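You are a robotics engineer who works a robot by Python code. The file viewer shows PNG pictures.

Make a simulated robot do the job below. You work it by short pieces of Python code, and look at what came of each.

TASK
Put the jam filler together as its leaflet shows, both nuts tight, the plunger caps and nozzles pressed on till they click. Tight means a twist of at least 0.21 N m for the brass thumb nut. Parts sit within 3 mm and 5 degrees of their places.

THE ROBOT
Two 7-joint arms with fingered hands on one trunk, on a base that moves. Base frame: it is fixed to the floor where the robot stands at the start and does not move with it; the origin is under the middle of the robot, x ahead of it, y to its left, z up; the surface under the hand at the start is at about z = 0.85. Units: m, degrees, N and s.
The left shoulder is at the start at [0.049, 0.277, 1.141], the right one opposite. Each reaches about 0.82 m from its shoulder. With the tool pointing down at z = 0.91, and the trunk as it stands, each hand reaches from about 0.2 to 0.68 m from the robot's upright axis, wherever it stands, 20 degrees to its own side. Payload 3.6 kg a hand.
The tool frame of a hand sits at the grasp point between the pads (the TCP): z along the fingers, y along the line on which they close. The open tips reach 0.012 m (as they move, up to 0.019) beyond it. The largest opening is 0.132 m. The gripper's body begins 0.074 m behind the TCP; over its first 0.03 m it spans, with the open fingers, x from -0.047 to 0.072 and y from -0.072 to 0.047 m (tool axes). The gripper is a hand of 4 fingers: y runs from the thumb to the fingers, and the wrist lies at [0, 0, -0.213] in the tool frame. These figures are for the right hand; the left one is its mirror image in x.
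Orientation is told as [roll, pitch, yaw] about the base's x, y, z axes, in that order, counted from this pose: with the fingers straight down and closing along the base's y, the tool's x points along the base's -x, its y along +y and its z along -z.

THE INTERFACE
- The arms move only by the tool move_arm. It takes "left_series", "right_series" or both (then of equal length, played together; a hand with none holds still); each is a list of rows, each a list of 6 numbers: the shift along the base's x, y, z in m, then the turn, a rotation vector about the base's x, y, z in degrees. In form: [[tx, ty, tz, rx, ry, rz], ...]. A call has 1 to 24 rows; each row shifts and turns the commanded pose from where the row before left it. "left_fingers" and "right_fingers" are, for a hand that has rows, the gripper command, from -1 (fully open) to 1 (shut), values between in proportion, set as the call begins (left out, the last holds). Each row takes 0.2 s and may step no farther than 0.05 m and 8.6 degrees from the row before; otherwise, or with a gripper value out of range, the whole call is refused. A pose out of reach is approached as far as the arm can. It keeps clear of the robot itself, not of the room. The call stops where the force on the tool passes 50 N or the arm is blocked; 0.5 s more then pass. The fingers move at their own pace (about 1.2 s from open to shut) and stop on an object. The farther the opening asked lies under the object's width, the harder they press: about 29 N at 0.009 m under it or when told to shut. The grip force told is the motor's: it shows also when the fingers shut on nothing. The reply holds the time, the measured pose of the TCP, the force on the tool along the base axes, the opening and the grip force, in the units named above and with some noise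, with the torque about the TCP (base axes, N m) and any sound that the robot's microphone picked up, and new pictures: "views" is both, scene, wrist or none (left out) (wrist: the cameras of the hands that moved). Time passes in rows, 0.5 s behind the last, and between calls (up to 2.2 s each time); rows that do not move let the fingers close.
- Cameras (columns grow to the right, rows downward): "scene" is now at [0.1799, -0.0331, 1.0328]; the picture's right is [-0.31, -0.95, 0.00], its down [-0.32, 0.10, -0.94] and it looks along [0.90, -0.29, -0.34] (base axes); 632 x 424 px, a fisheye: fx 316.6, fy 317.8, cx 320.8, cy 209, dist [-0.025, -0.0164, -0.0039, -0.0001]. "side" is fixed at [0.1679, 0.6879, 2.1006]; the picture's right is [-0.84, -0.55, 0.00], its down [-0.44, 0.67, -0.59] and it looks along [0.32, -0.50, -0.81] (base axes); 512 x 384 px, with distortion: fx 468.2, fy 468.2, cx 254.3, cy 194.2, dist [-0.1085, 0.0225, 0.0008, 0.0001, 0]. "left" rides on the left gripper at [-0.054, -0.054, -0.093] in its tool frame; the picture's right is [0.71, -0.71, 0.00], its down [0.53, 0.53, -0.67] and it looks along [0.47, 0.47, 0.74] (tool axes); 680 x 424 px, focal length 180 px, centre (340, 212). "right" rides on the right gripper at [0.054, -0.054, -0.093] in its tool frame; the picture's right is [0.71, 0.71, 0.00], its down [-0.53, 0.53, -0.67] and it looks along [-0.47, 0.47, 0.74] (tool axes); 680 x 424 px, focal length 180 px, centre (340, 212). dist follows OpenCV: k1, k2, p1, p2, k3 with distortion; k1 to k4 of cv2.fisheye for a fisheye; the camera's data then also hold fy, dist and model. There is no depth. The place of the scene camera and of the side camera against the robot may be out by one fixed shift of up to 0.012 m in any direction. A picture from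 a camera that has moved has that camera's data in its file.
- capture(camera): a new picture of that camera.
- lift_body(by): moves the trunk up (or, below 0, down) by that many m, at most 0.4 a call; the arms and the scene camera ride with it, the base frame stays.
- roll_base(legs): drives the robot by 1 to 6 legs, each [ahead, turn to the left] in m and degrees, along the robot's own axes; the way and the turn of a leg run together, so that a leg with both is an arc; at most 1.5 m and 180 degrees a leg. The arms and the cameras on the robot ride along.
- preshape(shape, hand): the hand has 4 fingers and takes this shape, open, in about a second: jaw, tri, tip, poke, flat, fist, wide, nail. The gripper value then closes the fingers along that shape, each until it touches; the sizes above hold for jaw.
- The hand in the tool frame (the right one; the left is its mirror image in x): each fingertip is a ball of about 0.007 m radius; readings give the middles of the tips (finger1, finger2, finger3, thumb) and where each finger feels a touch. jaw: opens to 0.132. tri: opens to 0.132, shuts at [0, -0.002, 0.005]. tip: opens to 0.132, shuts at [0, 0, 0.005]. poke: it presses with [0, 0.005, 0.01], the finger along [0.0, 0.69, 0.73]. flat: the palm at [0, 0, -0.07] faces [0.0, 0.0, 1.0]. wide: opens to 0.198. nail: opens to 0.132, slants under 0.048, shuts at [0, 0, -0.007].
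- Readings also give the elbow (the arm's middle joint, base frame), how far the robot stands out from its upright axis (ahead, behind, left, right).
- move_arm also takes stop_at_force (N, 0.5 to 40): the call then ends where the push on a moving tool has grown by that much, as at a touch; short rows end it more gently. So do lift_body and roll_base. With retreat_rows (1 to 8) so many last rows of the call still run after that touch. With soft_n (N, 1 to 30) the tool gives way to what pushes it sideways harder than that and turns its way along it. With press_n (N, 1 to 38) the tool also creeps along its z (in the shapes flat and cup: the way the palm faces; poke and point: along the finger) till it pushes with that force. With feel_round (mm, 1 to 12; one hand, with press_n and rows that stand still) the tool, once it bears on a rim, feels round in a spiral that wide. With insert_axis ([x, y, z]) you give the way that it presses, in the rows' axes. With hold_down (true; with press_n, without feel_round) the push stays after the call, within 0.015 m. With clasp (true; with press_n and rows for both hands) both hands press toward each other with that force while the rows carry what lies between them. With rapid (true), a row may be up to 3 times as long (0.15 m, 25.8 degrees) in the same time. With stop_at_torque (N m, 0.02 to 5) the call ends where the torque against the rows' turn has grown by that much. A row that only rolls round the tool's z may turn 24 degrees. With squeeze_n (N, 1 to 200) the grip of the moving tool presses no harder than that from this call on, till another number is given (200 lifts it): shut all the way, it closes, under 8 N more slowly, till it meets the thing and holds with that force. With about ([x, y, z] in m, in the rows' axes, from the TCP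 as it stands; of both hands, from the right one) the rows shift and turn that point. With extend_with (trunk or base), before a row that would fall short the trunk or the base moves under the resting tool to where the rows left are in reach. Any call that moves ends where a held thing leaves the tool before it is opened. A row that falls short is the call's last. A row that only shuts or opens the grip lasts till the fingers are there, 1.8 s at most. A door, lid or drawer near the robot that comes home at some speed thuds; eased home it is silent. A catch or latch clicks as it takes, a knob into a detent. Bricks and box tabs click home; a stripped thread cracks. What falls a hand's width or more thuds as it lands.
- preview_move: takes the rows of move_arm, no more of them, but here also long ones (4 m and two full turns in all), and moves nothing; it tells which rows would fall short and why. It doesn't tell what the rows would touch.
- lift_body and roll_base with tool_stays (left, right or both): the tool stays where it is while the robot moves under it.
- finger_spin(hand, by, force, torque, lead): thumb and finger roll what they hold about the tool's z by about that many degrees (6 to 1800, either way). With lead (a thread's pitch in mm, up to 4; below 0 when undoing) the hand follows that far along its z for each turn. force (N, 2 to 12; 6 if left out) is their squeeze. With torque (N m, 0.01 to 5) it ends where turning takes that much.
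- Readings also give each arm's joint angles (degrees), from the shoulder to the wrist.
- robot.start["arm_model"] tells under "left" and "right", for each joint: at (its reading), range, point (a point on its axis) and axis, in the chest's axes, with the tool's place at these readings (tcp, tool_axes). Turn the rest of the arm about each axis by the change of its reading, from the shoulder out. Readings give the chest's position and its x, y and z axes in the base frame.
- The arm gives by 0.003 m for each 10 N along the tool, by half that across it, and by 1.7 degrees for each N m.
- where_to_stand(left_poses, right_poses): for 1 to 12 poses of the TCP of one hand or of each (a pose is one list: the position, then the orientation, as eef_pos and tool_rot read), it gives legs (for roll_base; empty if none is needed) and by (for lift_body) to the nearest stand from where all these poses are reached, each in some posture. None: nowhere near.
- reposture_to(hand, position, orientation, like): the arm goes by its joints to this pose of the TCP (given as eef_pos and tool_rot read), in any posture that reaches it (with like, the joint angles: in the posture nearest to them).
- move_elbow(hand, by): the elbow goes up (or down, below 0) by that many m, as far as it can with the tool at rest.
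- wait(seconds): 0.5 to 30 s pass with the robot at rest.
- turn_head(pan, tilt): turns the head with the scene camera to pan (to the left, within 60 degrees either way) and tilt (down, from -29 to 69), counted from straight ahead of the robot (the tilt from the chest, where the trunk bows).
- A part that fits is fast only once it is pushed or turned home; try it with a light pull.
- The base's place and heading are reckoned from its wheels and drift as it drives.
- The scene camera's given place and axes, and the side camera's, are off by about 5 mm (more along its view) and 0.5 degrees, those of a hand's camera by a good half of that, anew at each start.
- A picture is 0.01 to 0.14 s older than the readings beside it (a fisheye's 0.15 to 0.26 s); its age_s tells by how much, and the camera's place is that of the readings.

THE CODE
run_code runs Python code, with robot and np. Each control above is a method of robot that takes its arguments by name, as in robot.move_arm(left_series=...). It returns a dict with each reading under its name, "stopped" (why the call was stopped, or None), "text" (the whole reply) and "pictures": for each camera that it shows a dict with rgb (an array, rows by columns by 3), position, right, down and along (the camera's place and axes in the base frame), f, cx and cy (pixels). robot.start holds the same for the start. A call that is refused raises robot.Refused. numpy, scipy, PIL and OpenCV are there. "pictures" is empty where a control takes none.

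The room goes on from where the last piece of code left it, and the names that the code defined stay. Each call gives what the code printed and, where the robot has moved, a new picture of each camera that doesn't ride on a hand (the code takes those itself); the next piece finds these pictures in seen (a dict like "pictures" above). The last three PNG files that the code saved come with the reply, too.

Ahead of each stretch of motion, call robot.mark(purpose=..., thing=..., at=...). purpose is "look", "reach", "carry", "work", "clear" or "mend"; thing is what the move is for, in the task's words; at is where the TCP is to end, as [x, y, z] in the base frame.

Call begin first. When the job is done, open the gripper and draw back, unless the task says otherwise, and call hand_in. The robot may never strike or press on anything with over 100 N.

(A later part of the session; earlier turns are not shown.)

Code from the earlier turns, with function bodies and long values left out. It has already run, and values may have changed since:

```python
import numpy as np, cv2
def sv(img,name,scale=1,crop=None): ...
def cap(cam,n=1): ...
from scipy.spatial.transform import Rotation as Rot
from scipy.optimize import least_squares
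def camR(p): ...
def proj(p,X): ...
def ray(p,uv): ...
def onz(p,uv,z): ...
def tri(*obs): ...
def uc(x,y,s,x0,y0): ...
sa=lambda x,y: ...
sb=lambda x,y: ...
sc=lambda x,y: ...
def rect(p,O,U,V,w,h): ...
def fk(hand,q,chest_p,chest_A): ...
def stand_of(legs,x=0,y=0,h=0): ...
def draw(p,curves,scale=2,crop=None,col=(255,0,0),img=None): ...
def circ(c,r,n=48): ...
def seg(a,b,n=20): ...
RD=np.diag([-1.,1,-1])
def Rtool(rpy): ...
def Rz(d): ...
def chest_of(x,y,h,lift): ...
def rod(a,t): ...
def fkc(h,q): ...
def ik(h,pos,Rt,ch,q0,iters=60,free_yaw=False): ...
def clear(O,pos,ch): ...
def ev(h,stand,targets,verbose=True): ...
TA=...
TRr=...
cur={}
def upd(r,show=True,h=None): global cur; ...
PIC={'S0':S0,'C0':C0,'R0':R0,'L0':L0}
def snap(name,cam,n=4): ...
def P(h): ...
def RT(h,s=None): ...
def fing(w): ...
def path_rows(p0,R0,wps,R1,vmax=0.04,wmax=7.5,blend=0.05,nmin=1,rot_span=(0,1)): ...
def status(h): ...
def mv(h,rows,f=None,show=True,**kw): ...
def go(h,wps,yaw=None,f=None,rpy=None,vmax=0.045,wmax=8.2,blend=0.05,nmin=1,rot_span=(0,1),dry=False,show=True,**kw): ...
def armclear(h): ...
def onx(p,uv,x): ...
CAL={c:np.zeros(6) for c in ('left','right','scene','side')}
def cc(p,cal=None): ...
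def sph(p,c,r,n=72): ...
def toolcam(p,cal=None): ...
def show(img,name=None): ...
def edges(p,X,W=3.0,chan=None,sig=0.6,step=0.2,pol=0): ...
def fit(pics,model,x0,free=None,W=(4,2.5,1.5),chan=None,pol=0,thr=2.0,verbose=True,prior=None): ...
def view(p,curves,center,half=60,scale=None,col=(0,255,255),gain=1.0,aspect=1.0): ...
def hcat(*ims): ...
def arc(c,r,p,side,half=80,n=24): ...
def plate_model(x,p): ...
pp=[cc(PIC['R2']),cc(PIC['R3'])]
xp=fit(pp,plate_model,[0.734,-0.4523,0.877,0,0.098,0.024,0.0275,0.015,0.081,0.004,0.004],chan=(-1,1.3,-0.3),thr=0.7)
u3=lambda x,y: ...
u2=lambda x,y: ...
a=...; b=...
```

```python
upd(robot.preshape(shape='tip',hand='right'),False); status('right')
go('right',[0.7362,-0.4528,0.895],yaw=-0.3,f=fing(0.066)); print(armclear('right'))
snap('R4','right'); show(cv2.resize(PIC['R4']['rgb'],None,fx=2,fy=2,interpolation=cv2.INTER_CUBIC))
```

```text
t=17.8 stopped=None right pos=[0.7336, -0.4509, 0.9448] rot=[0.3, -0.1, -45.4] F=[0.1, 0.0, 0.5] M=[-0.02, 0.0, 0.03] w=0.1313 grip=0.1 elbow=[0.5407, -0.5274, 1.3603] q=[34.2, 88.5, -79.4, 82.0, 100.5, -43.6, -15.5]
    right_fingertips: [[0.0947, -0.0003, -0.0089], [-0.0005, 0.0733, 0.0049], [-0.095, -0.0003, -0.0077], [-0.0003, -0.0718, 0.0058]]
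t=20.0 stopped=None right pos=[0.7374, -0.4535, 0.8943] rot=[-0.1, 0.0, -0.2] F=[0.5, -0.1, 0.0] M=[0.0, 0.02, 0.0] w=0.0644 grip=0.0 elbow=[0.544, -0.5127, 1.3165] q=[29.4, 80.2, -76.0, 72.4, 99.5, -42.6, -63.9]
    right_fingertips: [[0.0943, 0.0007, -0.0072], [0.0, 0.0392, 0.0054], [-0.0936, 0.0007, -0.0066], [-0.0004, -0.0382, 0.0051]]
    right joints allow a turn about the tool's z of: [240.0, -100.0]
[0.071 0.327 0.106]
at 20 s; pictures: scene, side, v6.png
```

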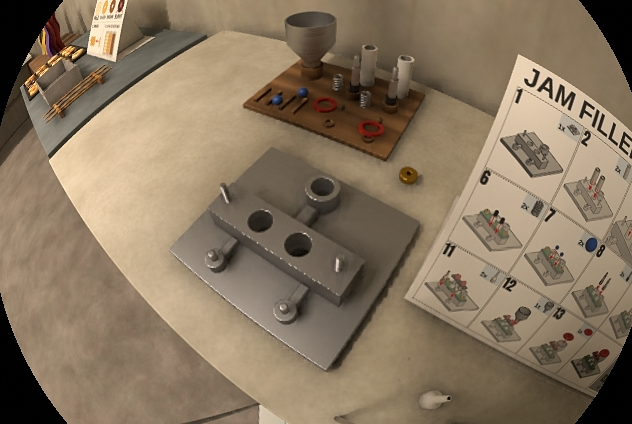

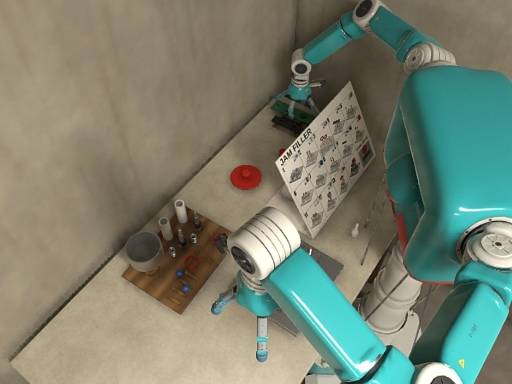

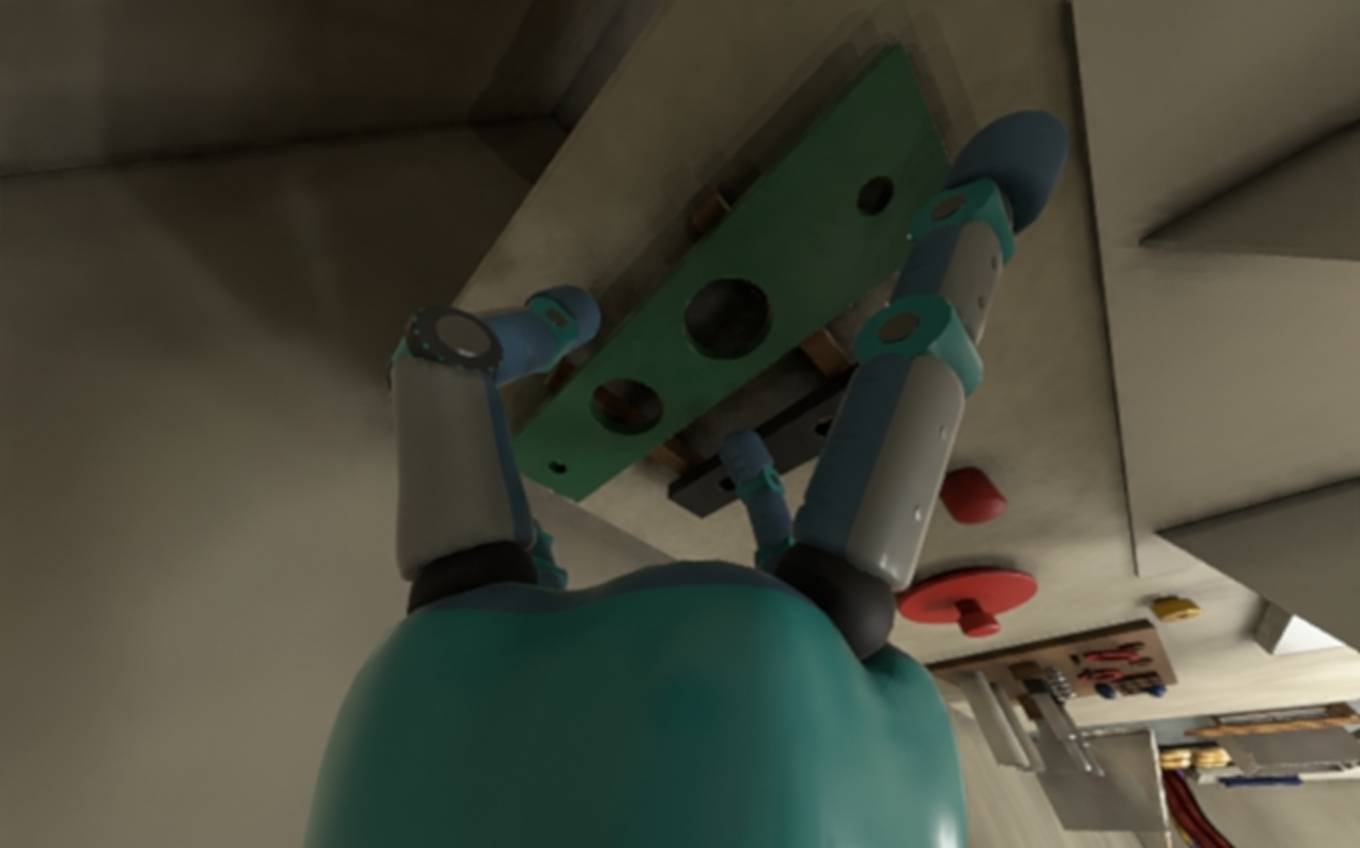

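```python
def fitcal(names,model,x0,free,cam,W=(4,2.5,1.5),chan=None,thr=1.0,sd=(0.003,0.003,0.003,0.005,0.005,0.005),cal0=None,jit=(0.0004,0.001),prior_mean=None):
    x=np.array(x0,float); cal=CAL[cam].copy() if cal0 is None else np.array(cal0,float); n=len(names); J=np.zeros((n,6)); nf=len(free); pm=np.zeros(6) if prior_mean is None else prior_mean
    for w in W:
        pics=[cc(PIC[k],cal+J[i]) for i,k in enumerate(names)]
        E=[[edges(p,X,w,chan) for X in model(x,p)] for p in pics]
        def res(v):
            y=x.copy(); y[free]=v[:nf]; c=v[nf:nf+6]; j=v[nf+6:].reshape(n,6); out=[]
            for i,(k,e) in enumerate(zip(names,E)):
                p=cc(PIC[k],c+j[i])
                for X,(q,nn,g) in zip(model(y,pics[i]),e):
                    r=((proj(p,X)-q)*nn).sum(1)[g>thr]; out.append(np.sign(r)*0.5*np.sqrt(np.log1p((r/0.5)**2)))
            out.append((c-pm)/np.array(sd)); out.append((j/np.repeat(jit,3)).ravel())
            return np.concatenate(out)
        s=least_squares(res,np.r_[x[free],cal,J.ravel()],x_scale=1e-3); x[free]=s.x[:nf]; cal=s.x[nf:nf+6]; J=s.x[nf+6:].reshape(n,6)
    cov=np.linalg.inv(s.jac.T@s.jac)
    print('x',x,'\ncal',cal,'sd',np.sqrt(np.diag(cov))[nf:nf+6],'\njit',J,'mad',np.median(np.abs(s.fun)))
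    return x,cal
def plate_model(x,p):
    cx,cy,cz,yaw,L,W,d1,r1,d2,r2,th=x; u=np.array([np.cos(yaw),np.sin(yaw),0]); v=np.array([-u[1],u[0],0]); c=np.array([cx,cy,cz]); dz=np.array([0,0,th]); o=p['position']-c
    lo=lambda d,lim: dz*(o@d>lim+0.002)
    out=[seg(c-u*L*.95+v*W,c+u*L*.95+v*W,40)-lo(v,W),seg(c-u*L*.95-v*W,c+u*L*.95-v*W,40)-lo(-v,W),seg(c-u*L-v*W*.8,c-u*L+v*W*.8,12)-lo(-u,L),seg(c+u*L-v*W*.8,c+u*L+v*W*.8,12)-lo(u,L)]
    for s in (-1,1): out+=[arc(c+u*s*d1,r1,p,1,80)]
    out+=[arc(c-u*d2,r2,p,1,100,16)]
    return out
xp[10]=0.004; xp[4]=0.0985
xp2,cal=fitcal(['R2','R3','R4'],plate_model,xp,list(range(11)),'right',chan=(-1,1.3,-0.3),thr=0.7,W=(6,4,2.5,1.5),prior_mean=np.array([0.0033,0.001,0,0,0,0]),sd=(0.0007,0.002,0.0015,0.005,0.005,0.005))
p=cc(PIC['R4'],cal); show(view(p,plate_model(xp2,p),(370,140),130,5,gain=1.6))
```

```text
x [ 0.7363 -0.4525  0.8684 -0.0057  0.0996  0.0251  0.028   0.0152  0.0817  0.0045 -0.0003] 
cal [ 0.0035 -0.0013 -0.0012 -0.0055  0.0003 -0.0003] sd [0.0006 0.0014 0.0013 0.0025 0.0035 0.0041] 
jit [[-0.0001  0.      0.0003 -0.0003 -0.0001 -0.0001]
 [ 0.0003  0.0001 -0.0004 -0.0002  0.0003  0.0001]
 [-0.0001 -0.0003  0.0001  0.0002 -0.0001 -0.    ]] mad 0.11079264704064924
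view origin 240 10 scale 5
at 20 s; pictures: v7.png
```

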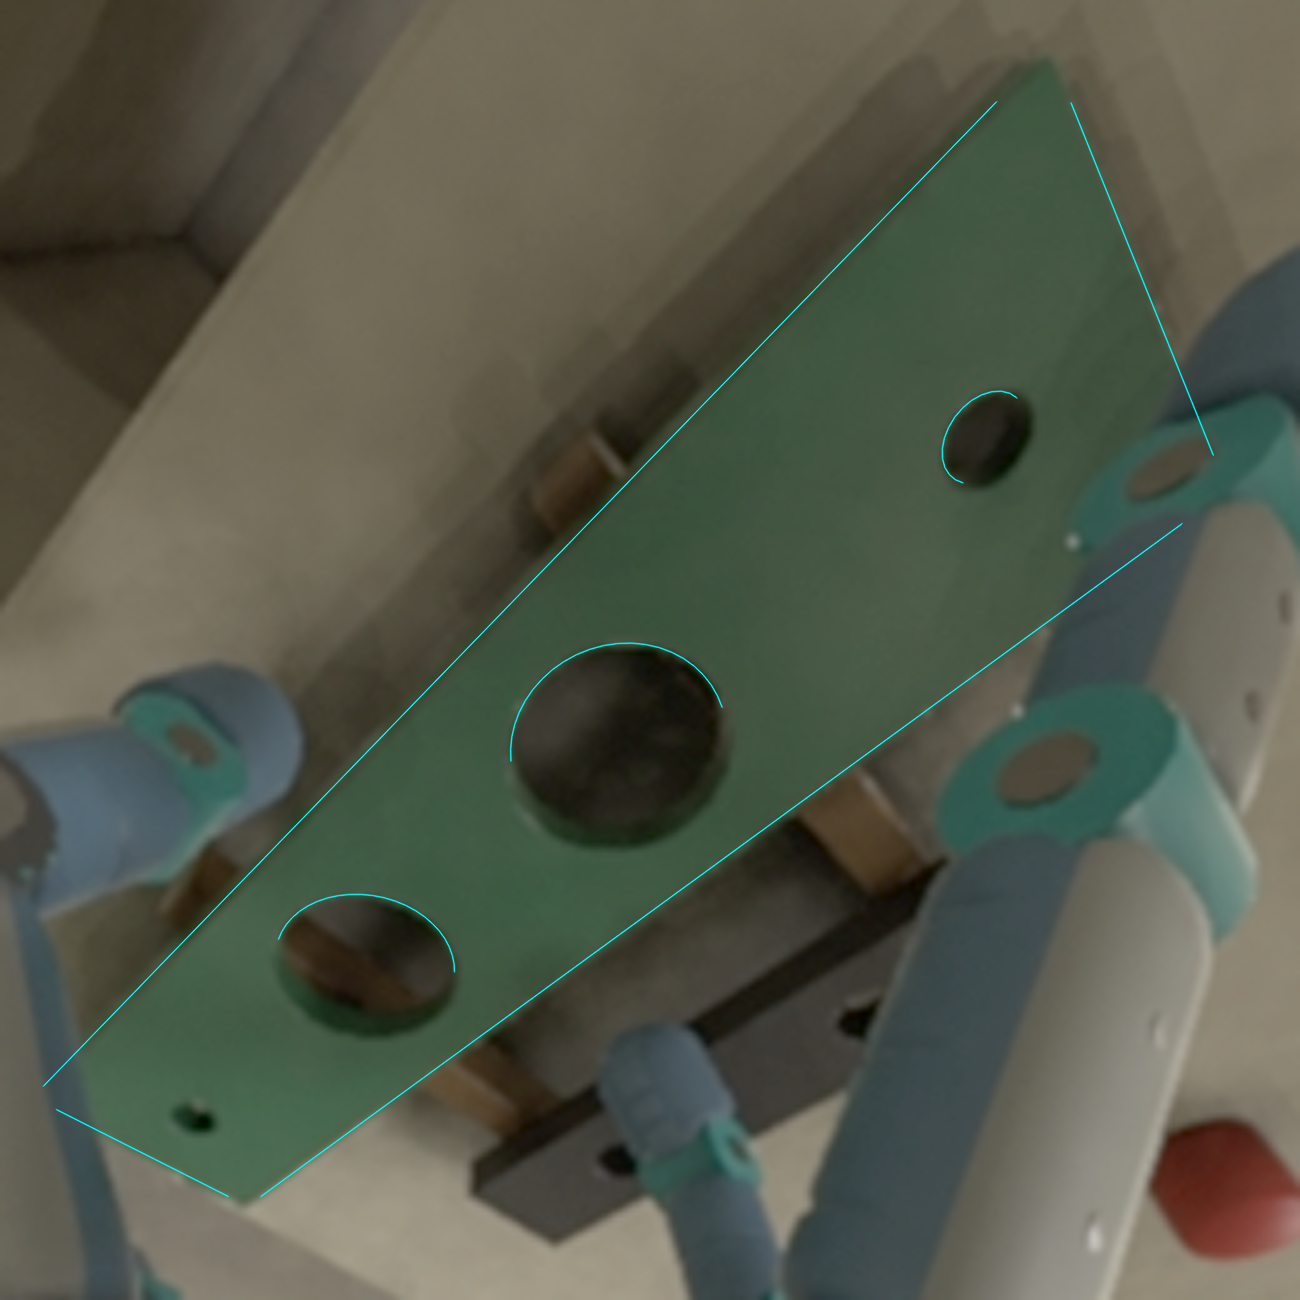

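```python
CAL['right']=cal.copy()
def tool_of(p):
    t=toolcam(p,np.zeros(6)); R=camR(p).T@camR(t); return np.asarray(p['position'])-R@t['position'],R
def pose(h):
    p=robot.capture(camera=h)['pictures'][h]; p=dict(p); p['cam']=h; return tool_of(p)
def P(h): return pose(h)[0]
def RT(h,s=None): return Rtool(s[h+'_tool_rot']) if s else pose(h)[1]
def rpy_of(R): return Rot.from_matrix(R@RD).as_euler('xyz',degrees=True)
for k in ('R0','R1','R2','R3','R4'):
    t,R=tool_of(PIC[k]); print(k,t,PIC[k]['state']['right_eef_pos'],rpy_of(R),PIC[k]['state']['right_tool_rot'])
go('right',[0.7363,-0.4525,0.8700],yaw=-0.33,vmax=0.01,stop_at_force=2.5); print(P('right'))
```

```text
R0 [ 0.4063 -0.1018  1.0653] [0.4058, -0.1026, 1.0665] [-0.135   0.0778  0.0975] [0.0, 0.1, 0.0]
R1 [0.539  0.0427 1.3157] [0.5399, 0.0426, 1.3155] [-0.0291  0.1009 31.9068] [0.0, 0.1, 31.9]
R2 [ 0.7432 -0.4623  1.0836] [0.7437, -0.4627, 1.0831] [ -0.1048  -0.0624 -44.8464] [-0.2, 0.0, -44.8]
R3 [ 0.7349 -0.4519  0.9444] [0.7338, -0.4512, 0.9446] [  0.2918  -0.0497 -45.4214] [0.3, -0.1, -45.4]
R4 [ 0.7365 -0.4523  0.8947] [0.7374, -0.4535, 0.8943] [-0.1598  0.0221 -0.2049] [-0.1, 0.0, -0.2]
t=21.7 stopped=None right pos=[0.7381, -0.4544, 0.8698] rot=[-0.1, 0.1, -0.2] F=[0.1, 0.5, 0.4] M=[-0.01, 0.07, -0.02] w=0.065 grip=0.0 elbow=[0.5449, -0.5053, 1.2987] q=[28.2, 76.0, -75.5, 67.0, 100.0, -41.8, -66.2]
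    right_fingertips: [[0.0943, 0.0007, -0.0072], [0.0, 0.0392, 0.0054], [-0.0971, -0.0004, -0.0104], [0.0, -0.0405, 0.004]]
    right_touch: [[0.0935, -0.001, -0.0021], -, -, -]
    right joints allow a turn about the tool's z of: [270.0, -100.0]
[ 0.7372 -0.453   0.8697]
at 22 s; pictures: scene, side
```

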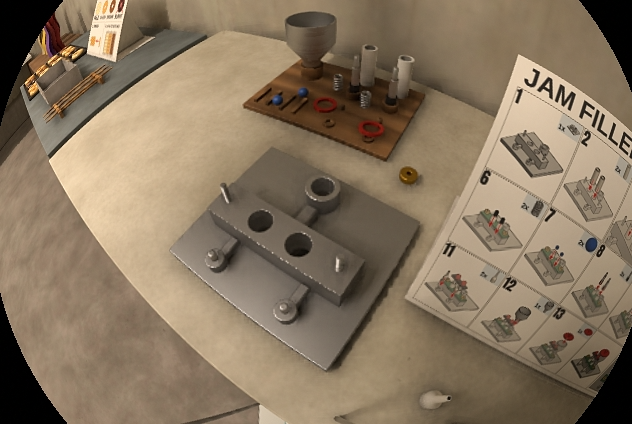

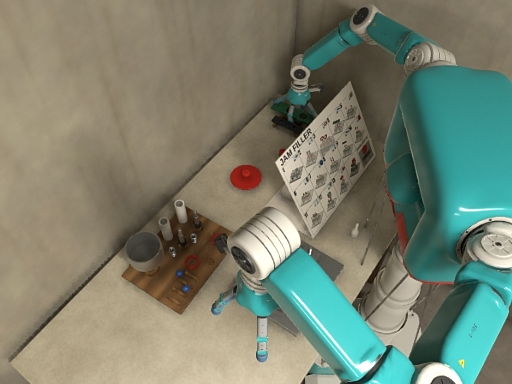

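```python
snap('R5','right'); p=cc(PIC['R5'])
x5=fit([p],plate_model,xp2,free=[0,1,2,3],chan=(-1,1.3,-0.3),thr=0.7)
show(view(p,plate_model(x5,p),(370,160),150,4,gain=1.6))
```

```text
fit [ 0.7361 -0.4526  0.8677 -0.0034  0.0996  0.0251  0.028   0.0152  0.0817  0.0045 -0.0003] n 145 mad 0.26
view origin 220 10 scale 4
at 22 s; pictures: v8.png
```

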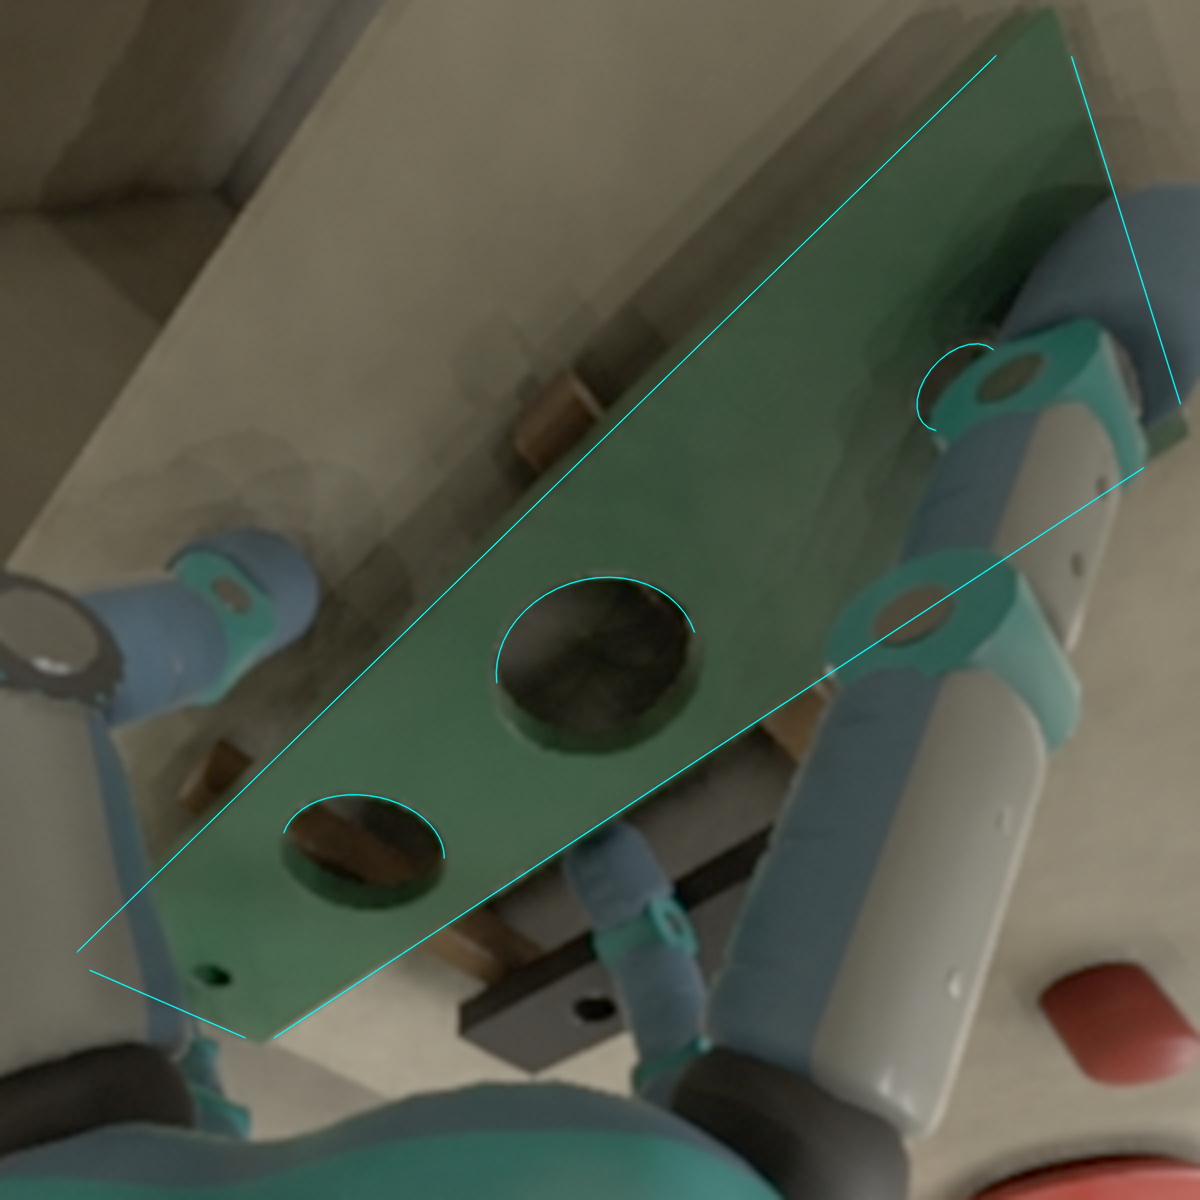

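```python
mv('right',[[-0.0005,0.0003,0.0008],[0,0,0],[0,0,0],[0,0,0]],f=1.0,squeeze_n=14)
snap('R6','right'); p=cc(PIC['R6'])
x5=fit([p],plate_model,xp2,free=[0,1,2,3],chan=(-1,1.3,-0.3),thr=0.7); print(P('right'))
show(view(p,plate_model(x5,p),(370,160),150,4,gain=1.6))
```

```text
t=24.2 stopped=None right pos=[0.7373, -0.4532, 0.8701] rot=[-0.1, 0.1, -0.3] F=[0.7, 0.5, 2.4] M=[0.04, 0.09, -0.01] w=0.0443 grip=13.6 elbow=[0.5469, -0.5047, 1.2968] q=[28.2, 76.2, -75.5, 67.3, 100.0, -41.8, -66.1]
    right_mean force: [0.07, 0.04, 0.83]
    right_fingertips: [[0.0919, 0.0003, -0.0051], [-0.0001, 0.0291, 0.0053], [-0.0923, -0.0004, -0.0063], [0.0001, -0.0278, 0.0045]]
    right_touch: [[0.0916, 0.0009, -0.0009], [0.0, 0.0264, 0.0048], [-0.0927, -0.0005, -0.0008], [-0.0001, -0.0242, 0.0046]]
    right joints allow a turn about the tool's z of: [270.0, -100.0]
fit [ 0.7366 -0.4549  0.8676 -0.018   0.0996  0.0251  0.028   0.0152  0.0817  0.0045 -0.0003] n 139 mad 0.22
[ 0.7371 -0.4543  0.8704]
view origin 220 10 scale 4
at 24 s; pictures: scene, side, v9.png
```

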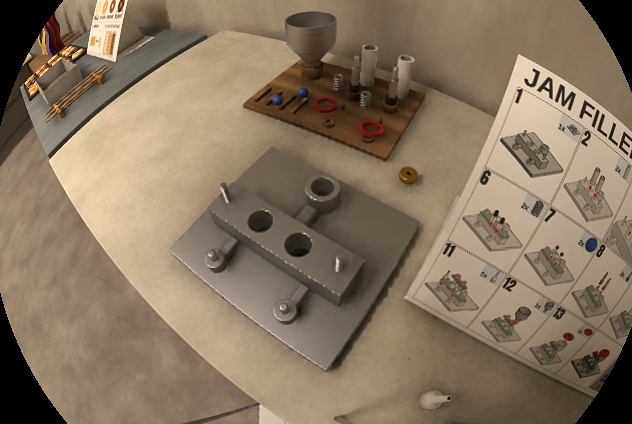

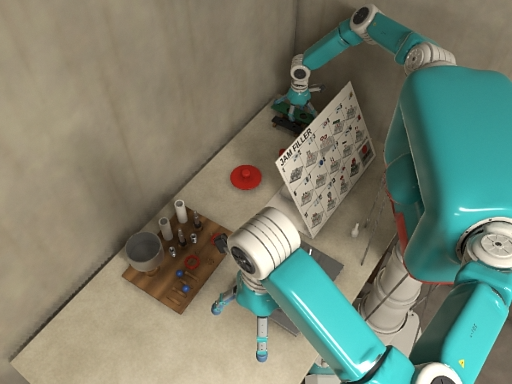

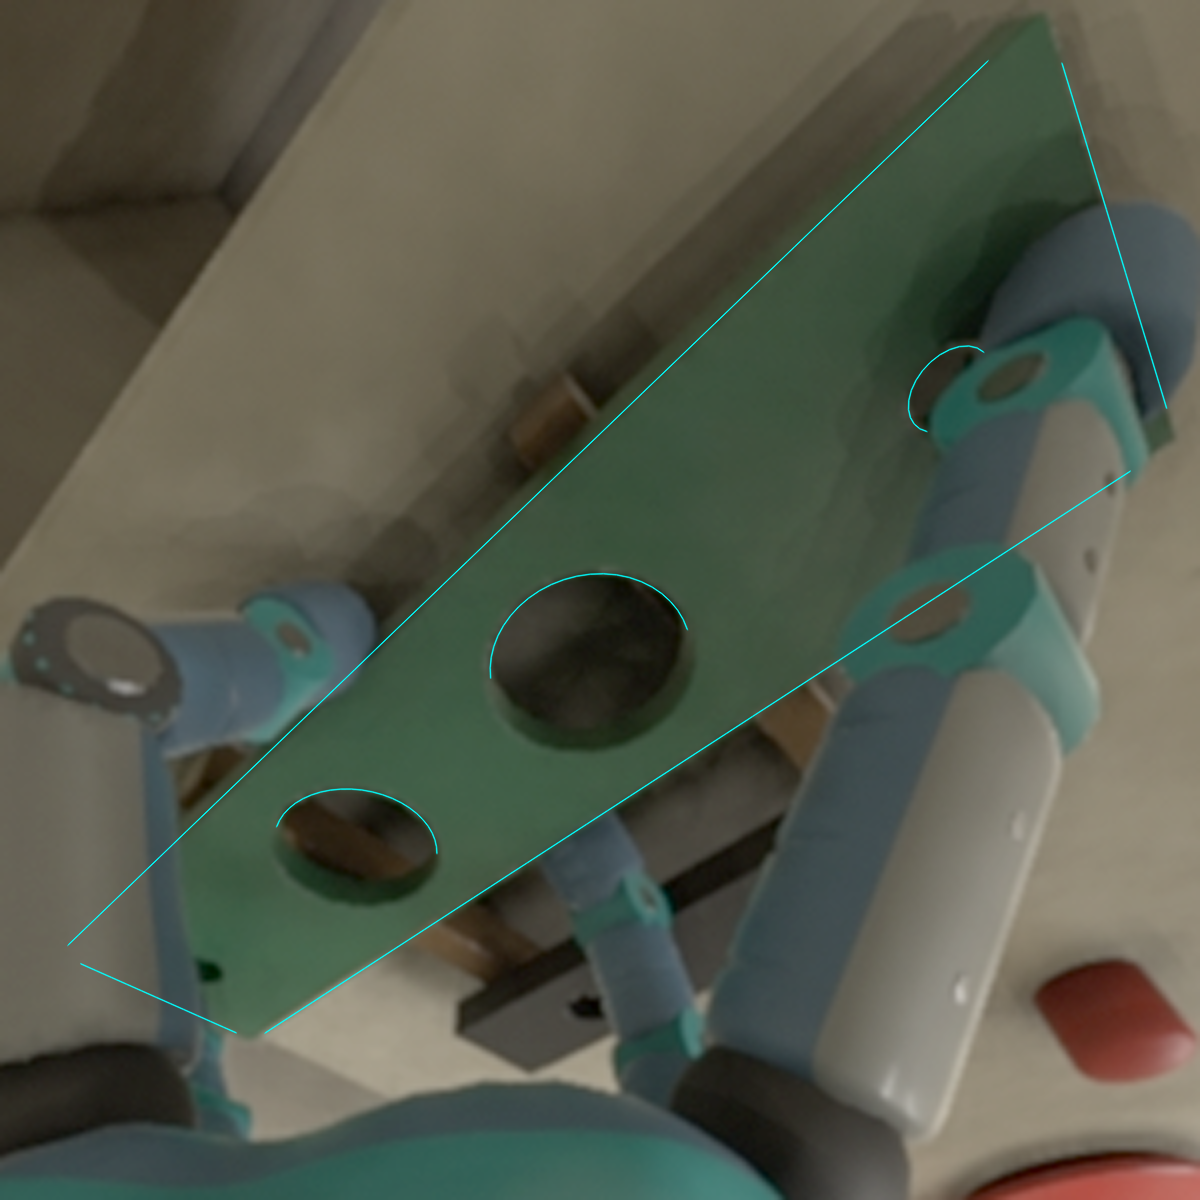

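```python
robot.mark(purpose='carry',thing='green clamp plate',at=[0.56,-0.13,1.27])
p0=P('right')
rows=[[0,0,0.005,0,0,0],[0,0,0.01,0,0,0]]+path_rows(p0+[0,0,0.015],RT('right'),[[0.736,-0.45,1.22],[0.56,-0.13,1.27]],Rtool([0,0,-21]),0.04,8,blend=0.09,rot_span=(0.4,1))
print(len(rows)); mv('right',rows)
snap('R7','right'); snap('S2','side',6); snap('L2','left'); snap('C3','scene')
show(cv2.resize(PIC['R7']['rgb'],None,fx=2,fy=2,interpolation=cv2.INTER_CUBIC))
show(hcat(view(PIC['S2'],[],(370,320),64,6),view(PIC['L2'],[],(450,120),64,6)))
```

```text
21
t=29.0 stopped=None right pos=[0.5601, -0.1297, 1.2707] rot=[0.3, 0.2, -21.0] F=[0.0, 0.0, -2.0] M=[0.03, 0.0, 0.0] w=0.0439 grip=13.9 elbow=[0.6118, -0.4108, 1.4321] q=[75.6, 73.9, -51.2, 129.7, 106.4, -98.7, 37.3]
    right_fingertips: [[0.09, -0.0004, -0.0035], [-0.0001, 0.0291, 0.0053], [-0.0914, 0.0003, -0.005], [0.0001, -0.0278, 0.0045]]
    right_touch: [[0.0901, 0.0008, 0.0018], [-0.0005, 0.0255, 0.0045], [-0.0906, -0.0006, 0.0002], [0.0, -0.0243, 0.0044]]
    right joints allow a turn about the tool's z of: [140.0, -210.0]
view origin 306 256 scale 6
view origin 386 56 scale 6
at 29 s; pictures: scene, side, v10.png, v11.png
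```

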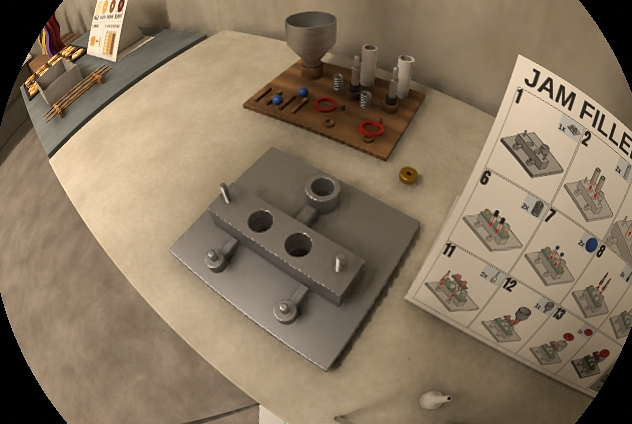

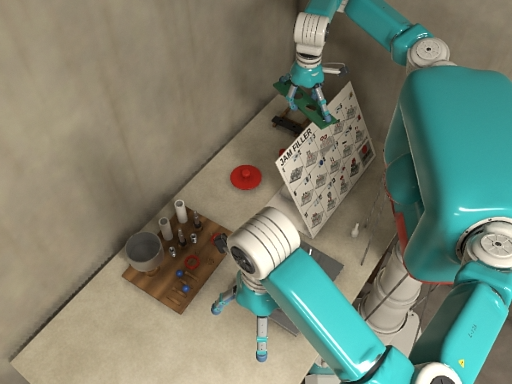

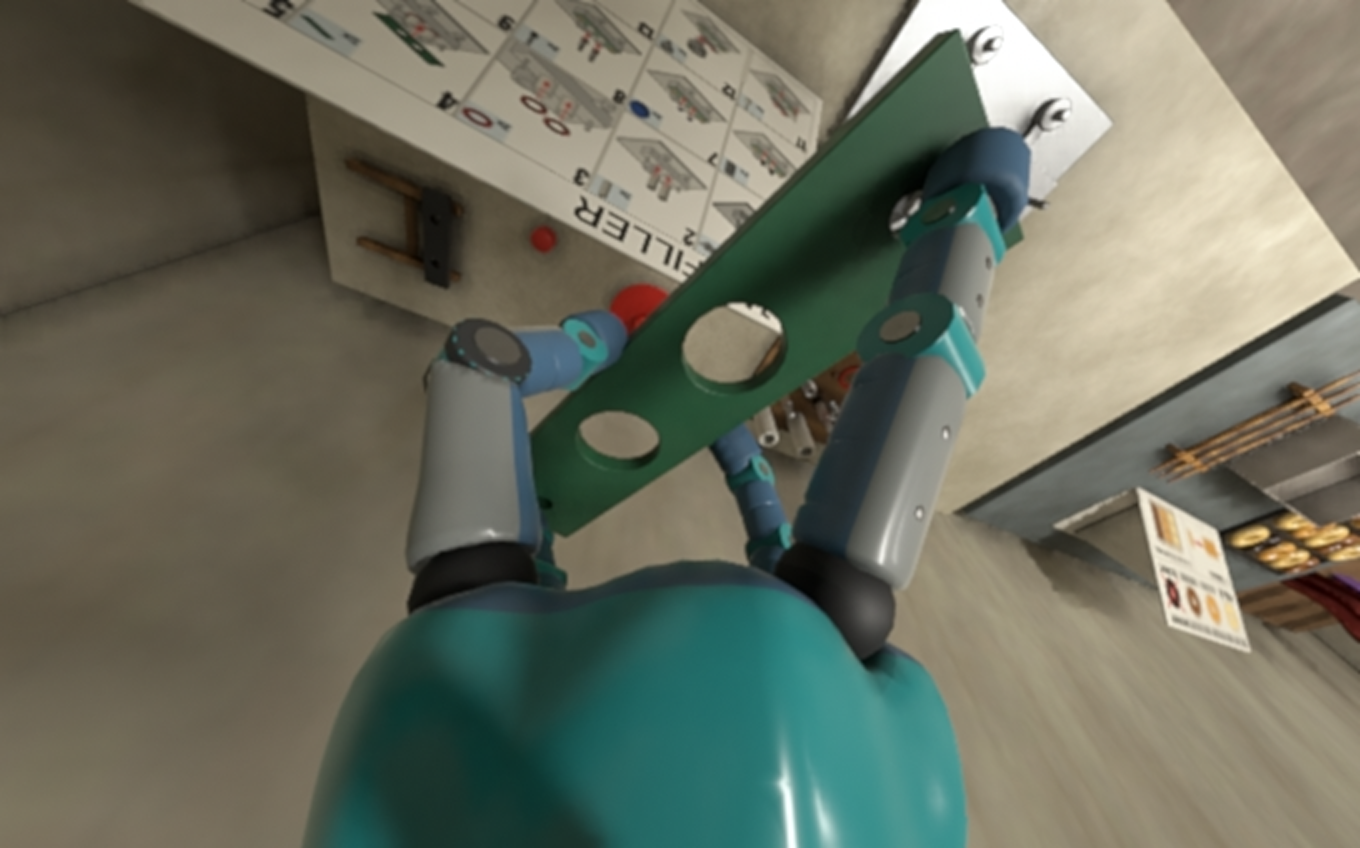

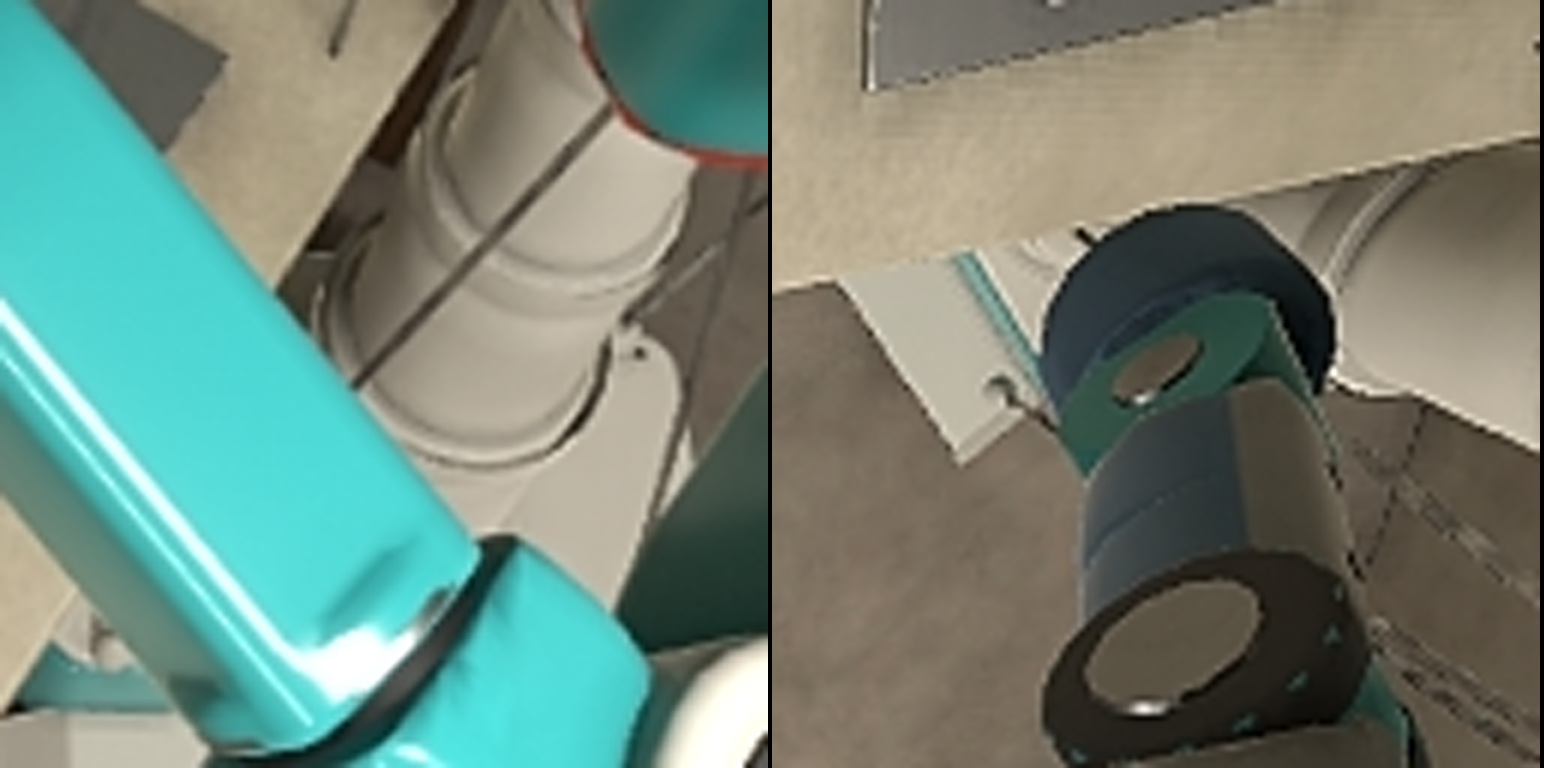

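```python
def robotframe(X):
    x,y,h=cur['robot x, y, heading']; return Rz(-h)@(np.asarray(X)-[x,y,0])
X,e=tri((cc(PIC['L2']),uc(960-772,465,6,386,56)),(cc(PIC['C2']),uc(648,1013,2.5,0,0))); print(X,e,robotframe(X))
for z in (0.1,0.15,0.2,0.25): print(z,robotframe(onz(cc(PIC['L2']),uc(960-772,465,6,386,56),z)),robotframe(onz(cc(PIC['C2']),uc(648,1013,2.5,0,0),z)), robotframe(onz(PIC['R0'],(473,42),z))*0+onz(PIC['R0'],(473,42),z))
print(cur['stands out'])
```

```text
[0.1375 0.1254 0.6753] [0.0849, 0.0849] [0.1094 0.1794 0.6753]
0.1 [-0.2389  0.2208  0.1   ] [0.1336 0.2093 0.1   ] [-0.068   0.2254  0.1   ]
0.15 [-0.2125  0.2237  0.15  ] [0.1347 0.1999 0.15  ] [-0.0482  0.2074  0.15  ]
0.2 [-0.1861  0.2265  0.2   ] [0.1358 0.1905 0.2   ] [-0.0283  0.1894  0.2   ]
0.25 [-0.1596  0.2294  0.25  ] [0.1368 0.1812 0.25  ] [-0.0085  0.1713  0.25  ]
[0.514, 0.259, 0.584, 0.589]
at 29 s; pictures: none, as the robot has not moved
```

```python
robot.mark(purpose='reach',thing='barrel',at=[0.80,0.136,0.94])
print(stand_of([[-0.13,0],[0.14,54]],0.139,-0.0847,np.radians(31.8)))
upd(robot.roll_base(legs=[[-0.13,0],[0.14,54]]),False); print(cur['robot x, y, heading'],cur['stopped']); status('right')
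```

```text
(np.float64(0.098), np.float64(-0.038), np.float64(85.8))
[0.1354, -0.046, 85.0] None
t=33.4 stopped=None right pos=[0.4217, 0.2661, 1.2719] rot=[0.2, -0.4, 32.3] F=[-0.5, 0.6, -2.3] M=[-0.01, 0.03, 0.01] w=0.0439 grip=13.7 elbow=[0.6759, 0.1417, 1.4339] q=[76.0, 73.5, -51.4, 129.9, 106.2, -99.0, 37.9]
    right_fingertips: [[0.09, -0.0004, -0.0035], [-0.0001, 0.0291, 0.0053], [-0.0893, 0.001, -0.0044], [0.0001, -0.0278, 0.0045]]
    right_touch: [[0.0902, -0.0003, 0.001], [0.0007, 0.0259, 0.0052], [-0.0903, -0.0001, 0.0013], [-0.0007, -0.0247, 0.0048]]
at 33 s; pictures: scene, side
```

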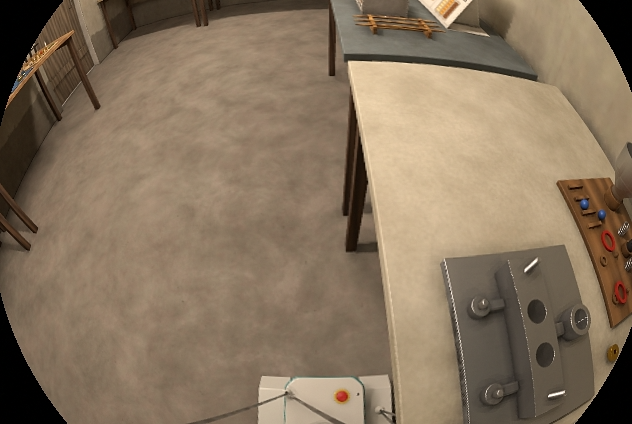

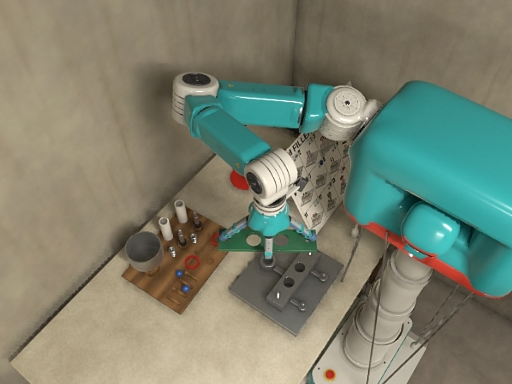

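```python
snap('C4','scene',6); snap('S3','side',4)
p=cc(PIC['C4'])
for uv in [(349,62),(372,180),(385,280),(394,380)]: print(onz(p,uv,0.857))
def sim_legs(legs,d=0.043):
    x,y,h=cur['robot x, y, heading']; h=np.radians(h); x+=d*np.cos(h); y+=d*np.sin(h); out=[]
    for a,t in legs:
        for i in range(10):
            hh=h+np.radians(t)/20; x+=a/10*np.cos(hh); y+=a/10*np.sin(hh); h+=np.radians(t)/10; out.append((x-d*np.cos(h),y-d*np.sin(h),np.degrees(h)))
    out=np.array(out); return out[-1],out[:,0].max()
print(sim_legs([[0.20,6],[0.02,-128]]),sim_legs([[0.205,5],[0.015,-127]]))
for stand in [(0.125,0.24,-37,0.15),(0.135,0.25,-37,0.15),(0.115,0.235,-38,0.15)]:
    a=ev('left',stand,TA,False); b=ev('right',stand,TRr,False); print(stand); print(a.T[[0,1,3]]); print(b.T[[0,1,3]])
```

```text
[0.2772 0.7907 0.857 ]
[0.2557 0.4179 0.857 ]
[0.2438 0.2552 0.857 ]
[0.2348 0.1282 0.857 ]
(array([  0.1262,   0.2298, -37.    ]), np.float64(0.14687489277273014)) (array([  0.1246,   0.2329, -37.    ]), np.float64(0.14808686260673057))
(0.125, 0.24, -37, 0.15)
[[ 0.      0.      0.      0.      0.      0.      0.      0.      0.      0.      0.    ]
 [41.9979 38.8224 47.7782 48.2032 34.0336 38.1063 47.0357 15.2567  9.2955 21.1501  6.3087]
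 [ 0.254   0.2195  0.231   0.2721  0.2451  0.3013  0.1984  0.0682  0.068   0.0777  0.0584]]
[[ 0.      0.      0.      0.      0.      0.    ]
 [37.4026 27.7882 31.4694 40.5361 36.8313 43.1371]
 [ 0.2377  0.0665  0.0699  0.1032  0.1744  0.2468]]
(0.135, 0.25, -37, 0.15)
[[ 0.      0.      0.      0.      0.      0.      0.      0.      0.      0.      0.    ]
 [42.1238 40.1742 47.6949 48.1179 32.7886 38.1555 46.9456 16.7532 10.8555 22.9234  7.5549]
 [ 0.2531  0.2188  0.2277  0.27    0.2363  0.298   0.1941  0.0589  0.0586  0.0719  0.0564]]
[[ 0.      0.      0.      0.      0.      0.    ]
 [35.2363 30.1525 33.7836 40.6023 35.4083 43.2906]
 [ 0.2384  0.0628  0.063   0.1007  0.1751  0.2502]]
(0.115, 0.235, -38, 0.15)
[[ 0.      0.      0.      0.      0.      0.      0.      0.      0.      0.      0.    ]
 [41.9874 37.9808 47.928  48.4292 34.7807 38.171  47.1583 13.9473  7.9305 19.6081  5.2132]
 [ 0.2573  0.223   0.236   0.2758  0.2531  0.3054  0.2041  0.0794  0.0792  0.0864  0.0606]]
[[ 0.      0.      0.      0.      0.      0.    ]
 [32.7074 25.2266 28.9764 37.7675 39.7737 42.7329]
 [ 0.2275  0.0695  0.0759  0.1073  0.1772  0.2382]]
at 33 s; pictures: none, as the robot has not moved
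```

```python
upd(robot.roll_base(legs=[[0.212,6],[0.025,-128]]),False); print(cur['robot x, y, heading'],cur['stopped']); status('right'); status('left')
```

```text
[0.1842, 0.2631, -23.3] stopped in leg 2: the robot was blocked (no touch is felt but through what it carries); the commanded pose is now the measured one
t=41.1 stopped=stopped in leg 2: the robot was blocked (no touch is felt but through what it carries); the commanded pose is now the measured one right pos=[0.4005, -0.0943, 1.2666] rot=[0.1, -0.2, -73.9] F=[-1.9, -0.8, -1.1] M=[0.01, -0.15, -0.01] w=0.0438 grip=14.1 elbow=[0.2093, -0.3044, 1.4251] q=[76.3, 69.9, -52.6, 127.5, 104.5, -99.3, 36.3]
    right_fingertips: [[0.0887, 0.0001, -0.003], [-0.0001, 0.0291, 0.0053], [-0.0875, -0.0001, -0.0029], [0.0001, -0.0278, 0.0045]]
    right_touch: [[0.088, -0.0003, 0.0018], [0.0003, 0.0259, 0.005], [-0.0881, -0.0002, 0.002], [-0.0001, -0.0239, 0.0046]]
    the trunk leant on something, up to 143 N
    hardest press of base, trunk or arm so far: 85 N
    stops so far: 1
    stopped in leg 2: the robot was blocked (no touch is felt but through what it carries); the commanded pose is now the measured one
t=41.1 stopped=stopped in leg 2: the robot was blocked (no touch is felt but through what it carries); the commanded pose is now the measured one left pos=[0.714, 0.4415, 1.3821] rot=[0.2, 0.3, -21.6] F=[-0.3, -2.2, -1.3] M=[0.16, 0.01, 0.0] w=0.1319 grip=0.1 elbow=[0.5914, 0.663, 1.4648] q=[83.6, 78.0, -48.6, 97.2, -73.1, 115.4, -44.5]
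    left_fingertips: [[-0.0735, -0.0001, 0.005], [0.0003, 0.0731, 0.0049], [0.0735, -0.0006, 0.0045], [-0.0003, -0.0734, 0.0057]]
    the trunk leant on something, up to 143 N
    hardest press of base, trunk or arm so far: 85 N
    stops so far: 1
    stopped in leg 2: the robot was blocked (no touch is felt but through what it carries); the commanded pose is now the measured one
at 41 s; hardest press of base, trunk or arm so far: 85 N; pictures: scene, side
```

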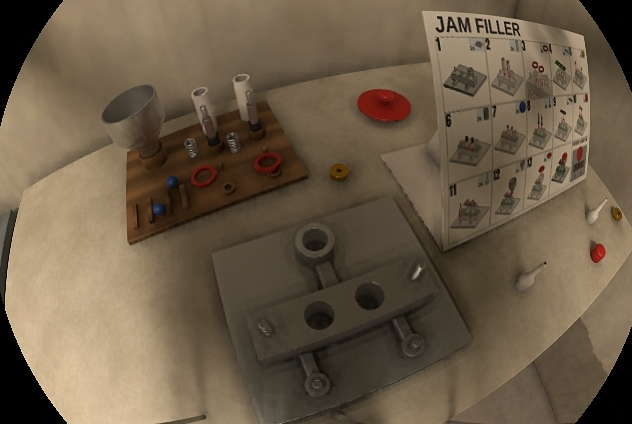

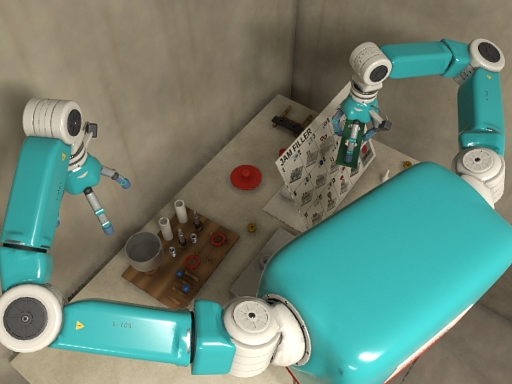

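```python
snap('C5','scene',6); snap('R8','right'); snap('L3','left'); snap('S4','side',6)
print(cur['text'])
show(view(PIC['C5'],[],(340,300),124,5,aspect=1.2,gain=1.3))
show(view(PIC['C2'],[],(295,260),124,5,aspect=1.2,gain=1.3))
show(cv2.resize(PIC['L3']['rgb'],None,fx=2,fy=2,interpolation=cv2.INTER_CUBIC))
```

```text
clock: 41.1
left_eef_pos: [0.714, 0.4415, 1.3821]
left_tool_rot: [0.2, 0.3, -21.6]
left_ft_force: [-0.3, -2.2, -1.3]
left_moment: [0.16, 0.01, 0.0]
left_gripper_width: 0.1319
left_grip_force: 0.1
left_shape: jaw
left_fingertips: [[-0.0735, -0.0001, 0.005], [0.0003, 0.0731, 0.0049], [0.0735, -0.0006, 0.0045], [-0.0003, -0.0734, 0.0057]]
left_joint angles: [83.6, 78.0, -48.6, 97.2, -73.1, 115.4, -44.5]
left_elbow: [0.5914, 0.663, 1.4648]
right_eef_pos: [0.4005, -0.0943, 1.2666]
right_tool_rot: [0.1, -0.2, -73.9]
right_ft_force: [-1.9, -0.8, -1.1]
right_moment: [0.01, -0.15, -0.01]
right_gripper_width: 0.0438
right_grip_force: 14.1
right_shape: tip
right_fingertips: [[0.0887, 0.0001, -0.003], [-0.0001, 0.0291, 0.0053], [-0.0875, -0.0001, -0.0029], [0.0001, -0.0278, 0.0045]]
right_touch: [[0.088, -0.0003, 0.0018], [0.0003, 0.0259, 0.005], [-0.0881, -0.0002, 0.002], [-0.0001, -0.0239, 0.0046]]
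right_joint angles: [76.3, 69.9, -52.6, 127.5, 104.5, -99.3, 36.3]
right_elbow: [0.2093, -0.3044, 1.4251]
the trunk leant on something, up to 143 N
trunk travel left (down, up): [-0.648, 0.028]
robot x, y, heading: [0.1842, 0.2631, -23.3]
stands out: [0.495, 0.253, 0.596, 0.577]
chest position: [0.1832, 0.2662, 1.3708]
chest axes: [[0.9176, -0.3975, 0.0023], [0.3975, 0.9176, -0.0001], [-0.002, 0.001, 1.0]]
head pan, tilt: [0.0, 54.9]
hardest press of base, trunk or arm so far: 85 N
stops so far: 1
stopped in leg 2: the robot was blocked (no touch is felt but through what it carries); the commanded pose is now the measured one
view origin 192 176 scale 5
view origin 147 136 scale 5
at 41 s; hardest press of base, trunk or arm so far: 85 N; pictures: v12.png, v13.png, v14.png
```

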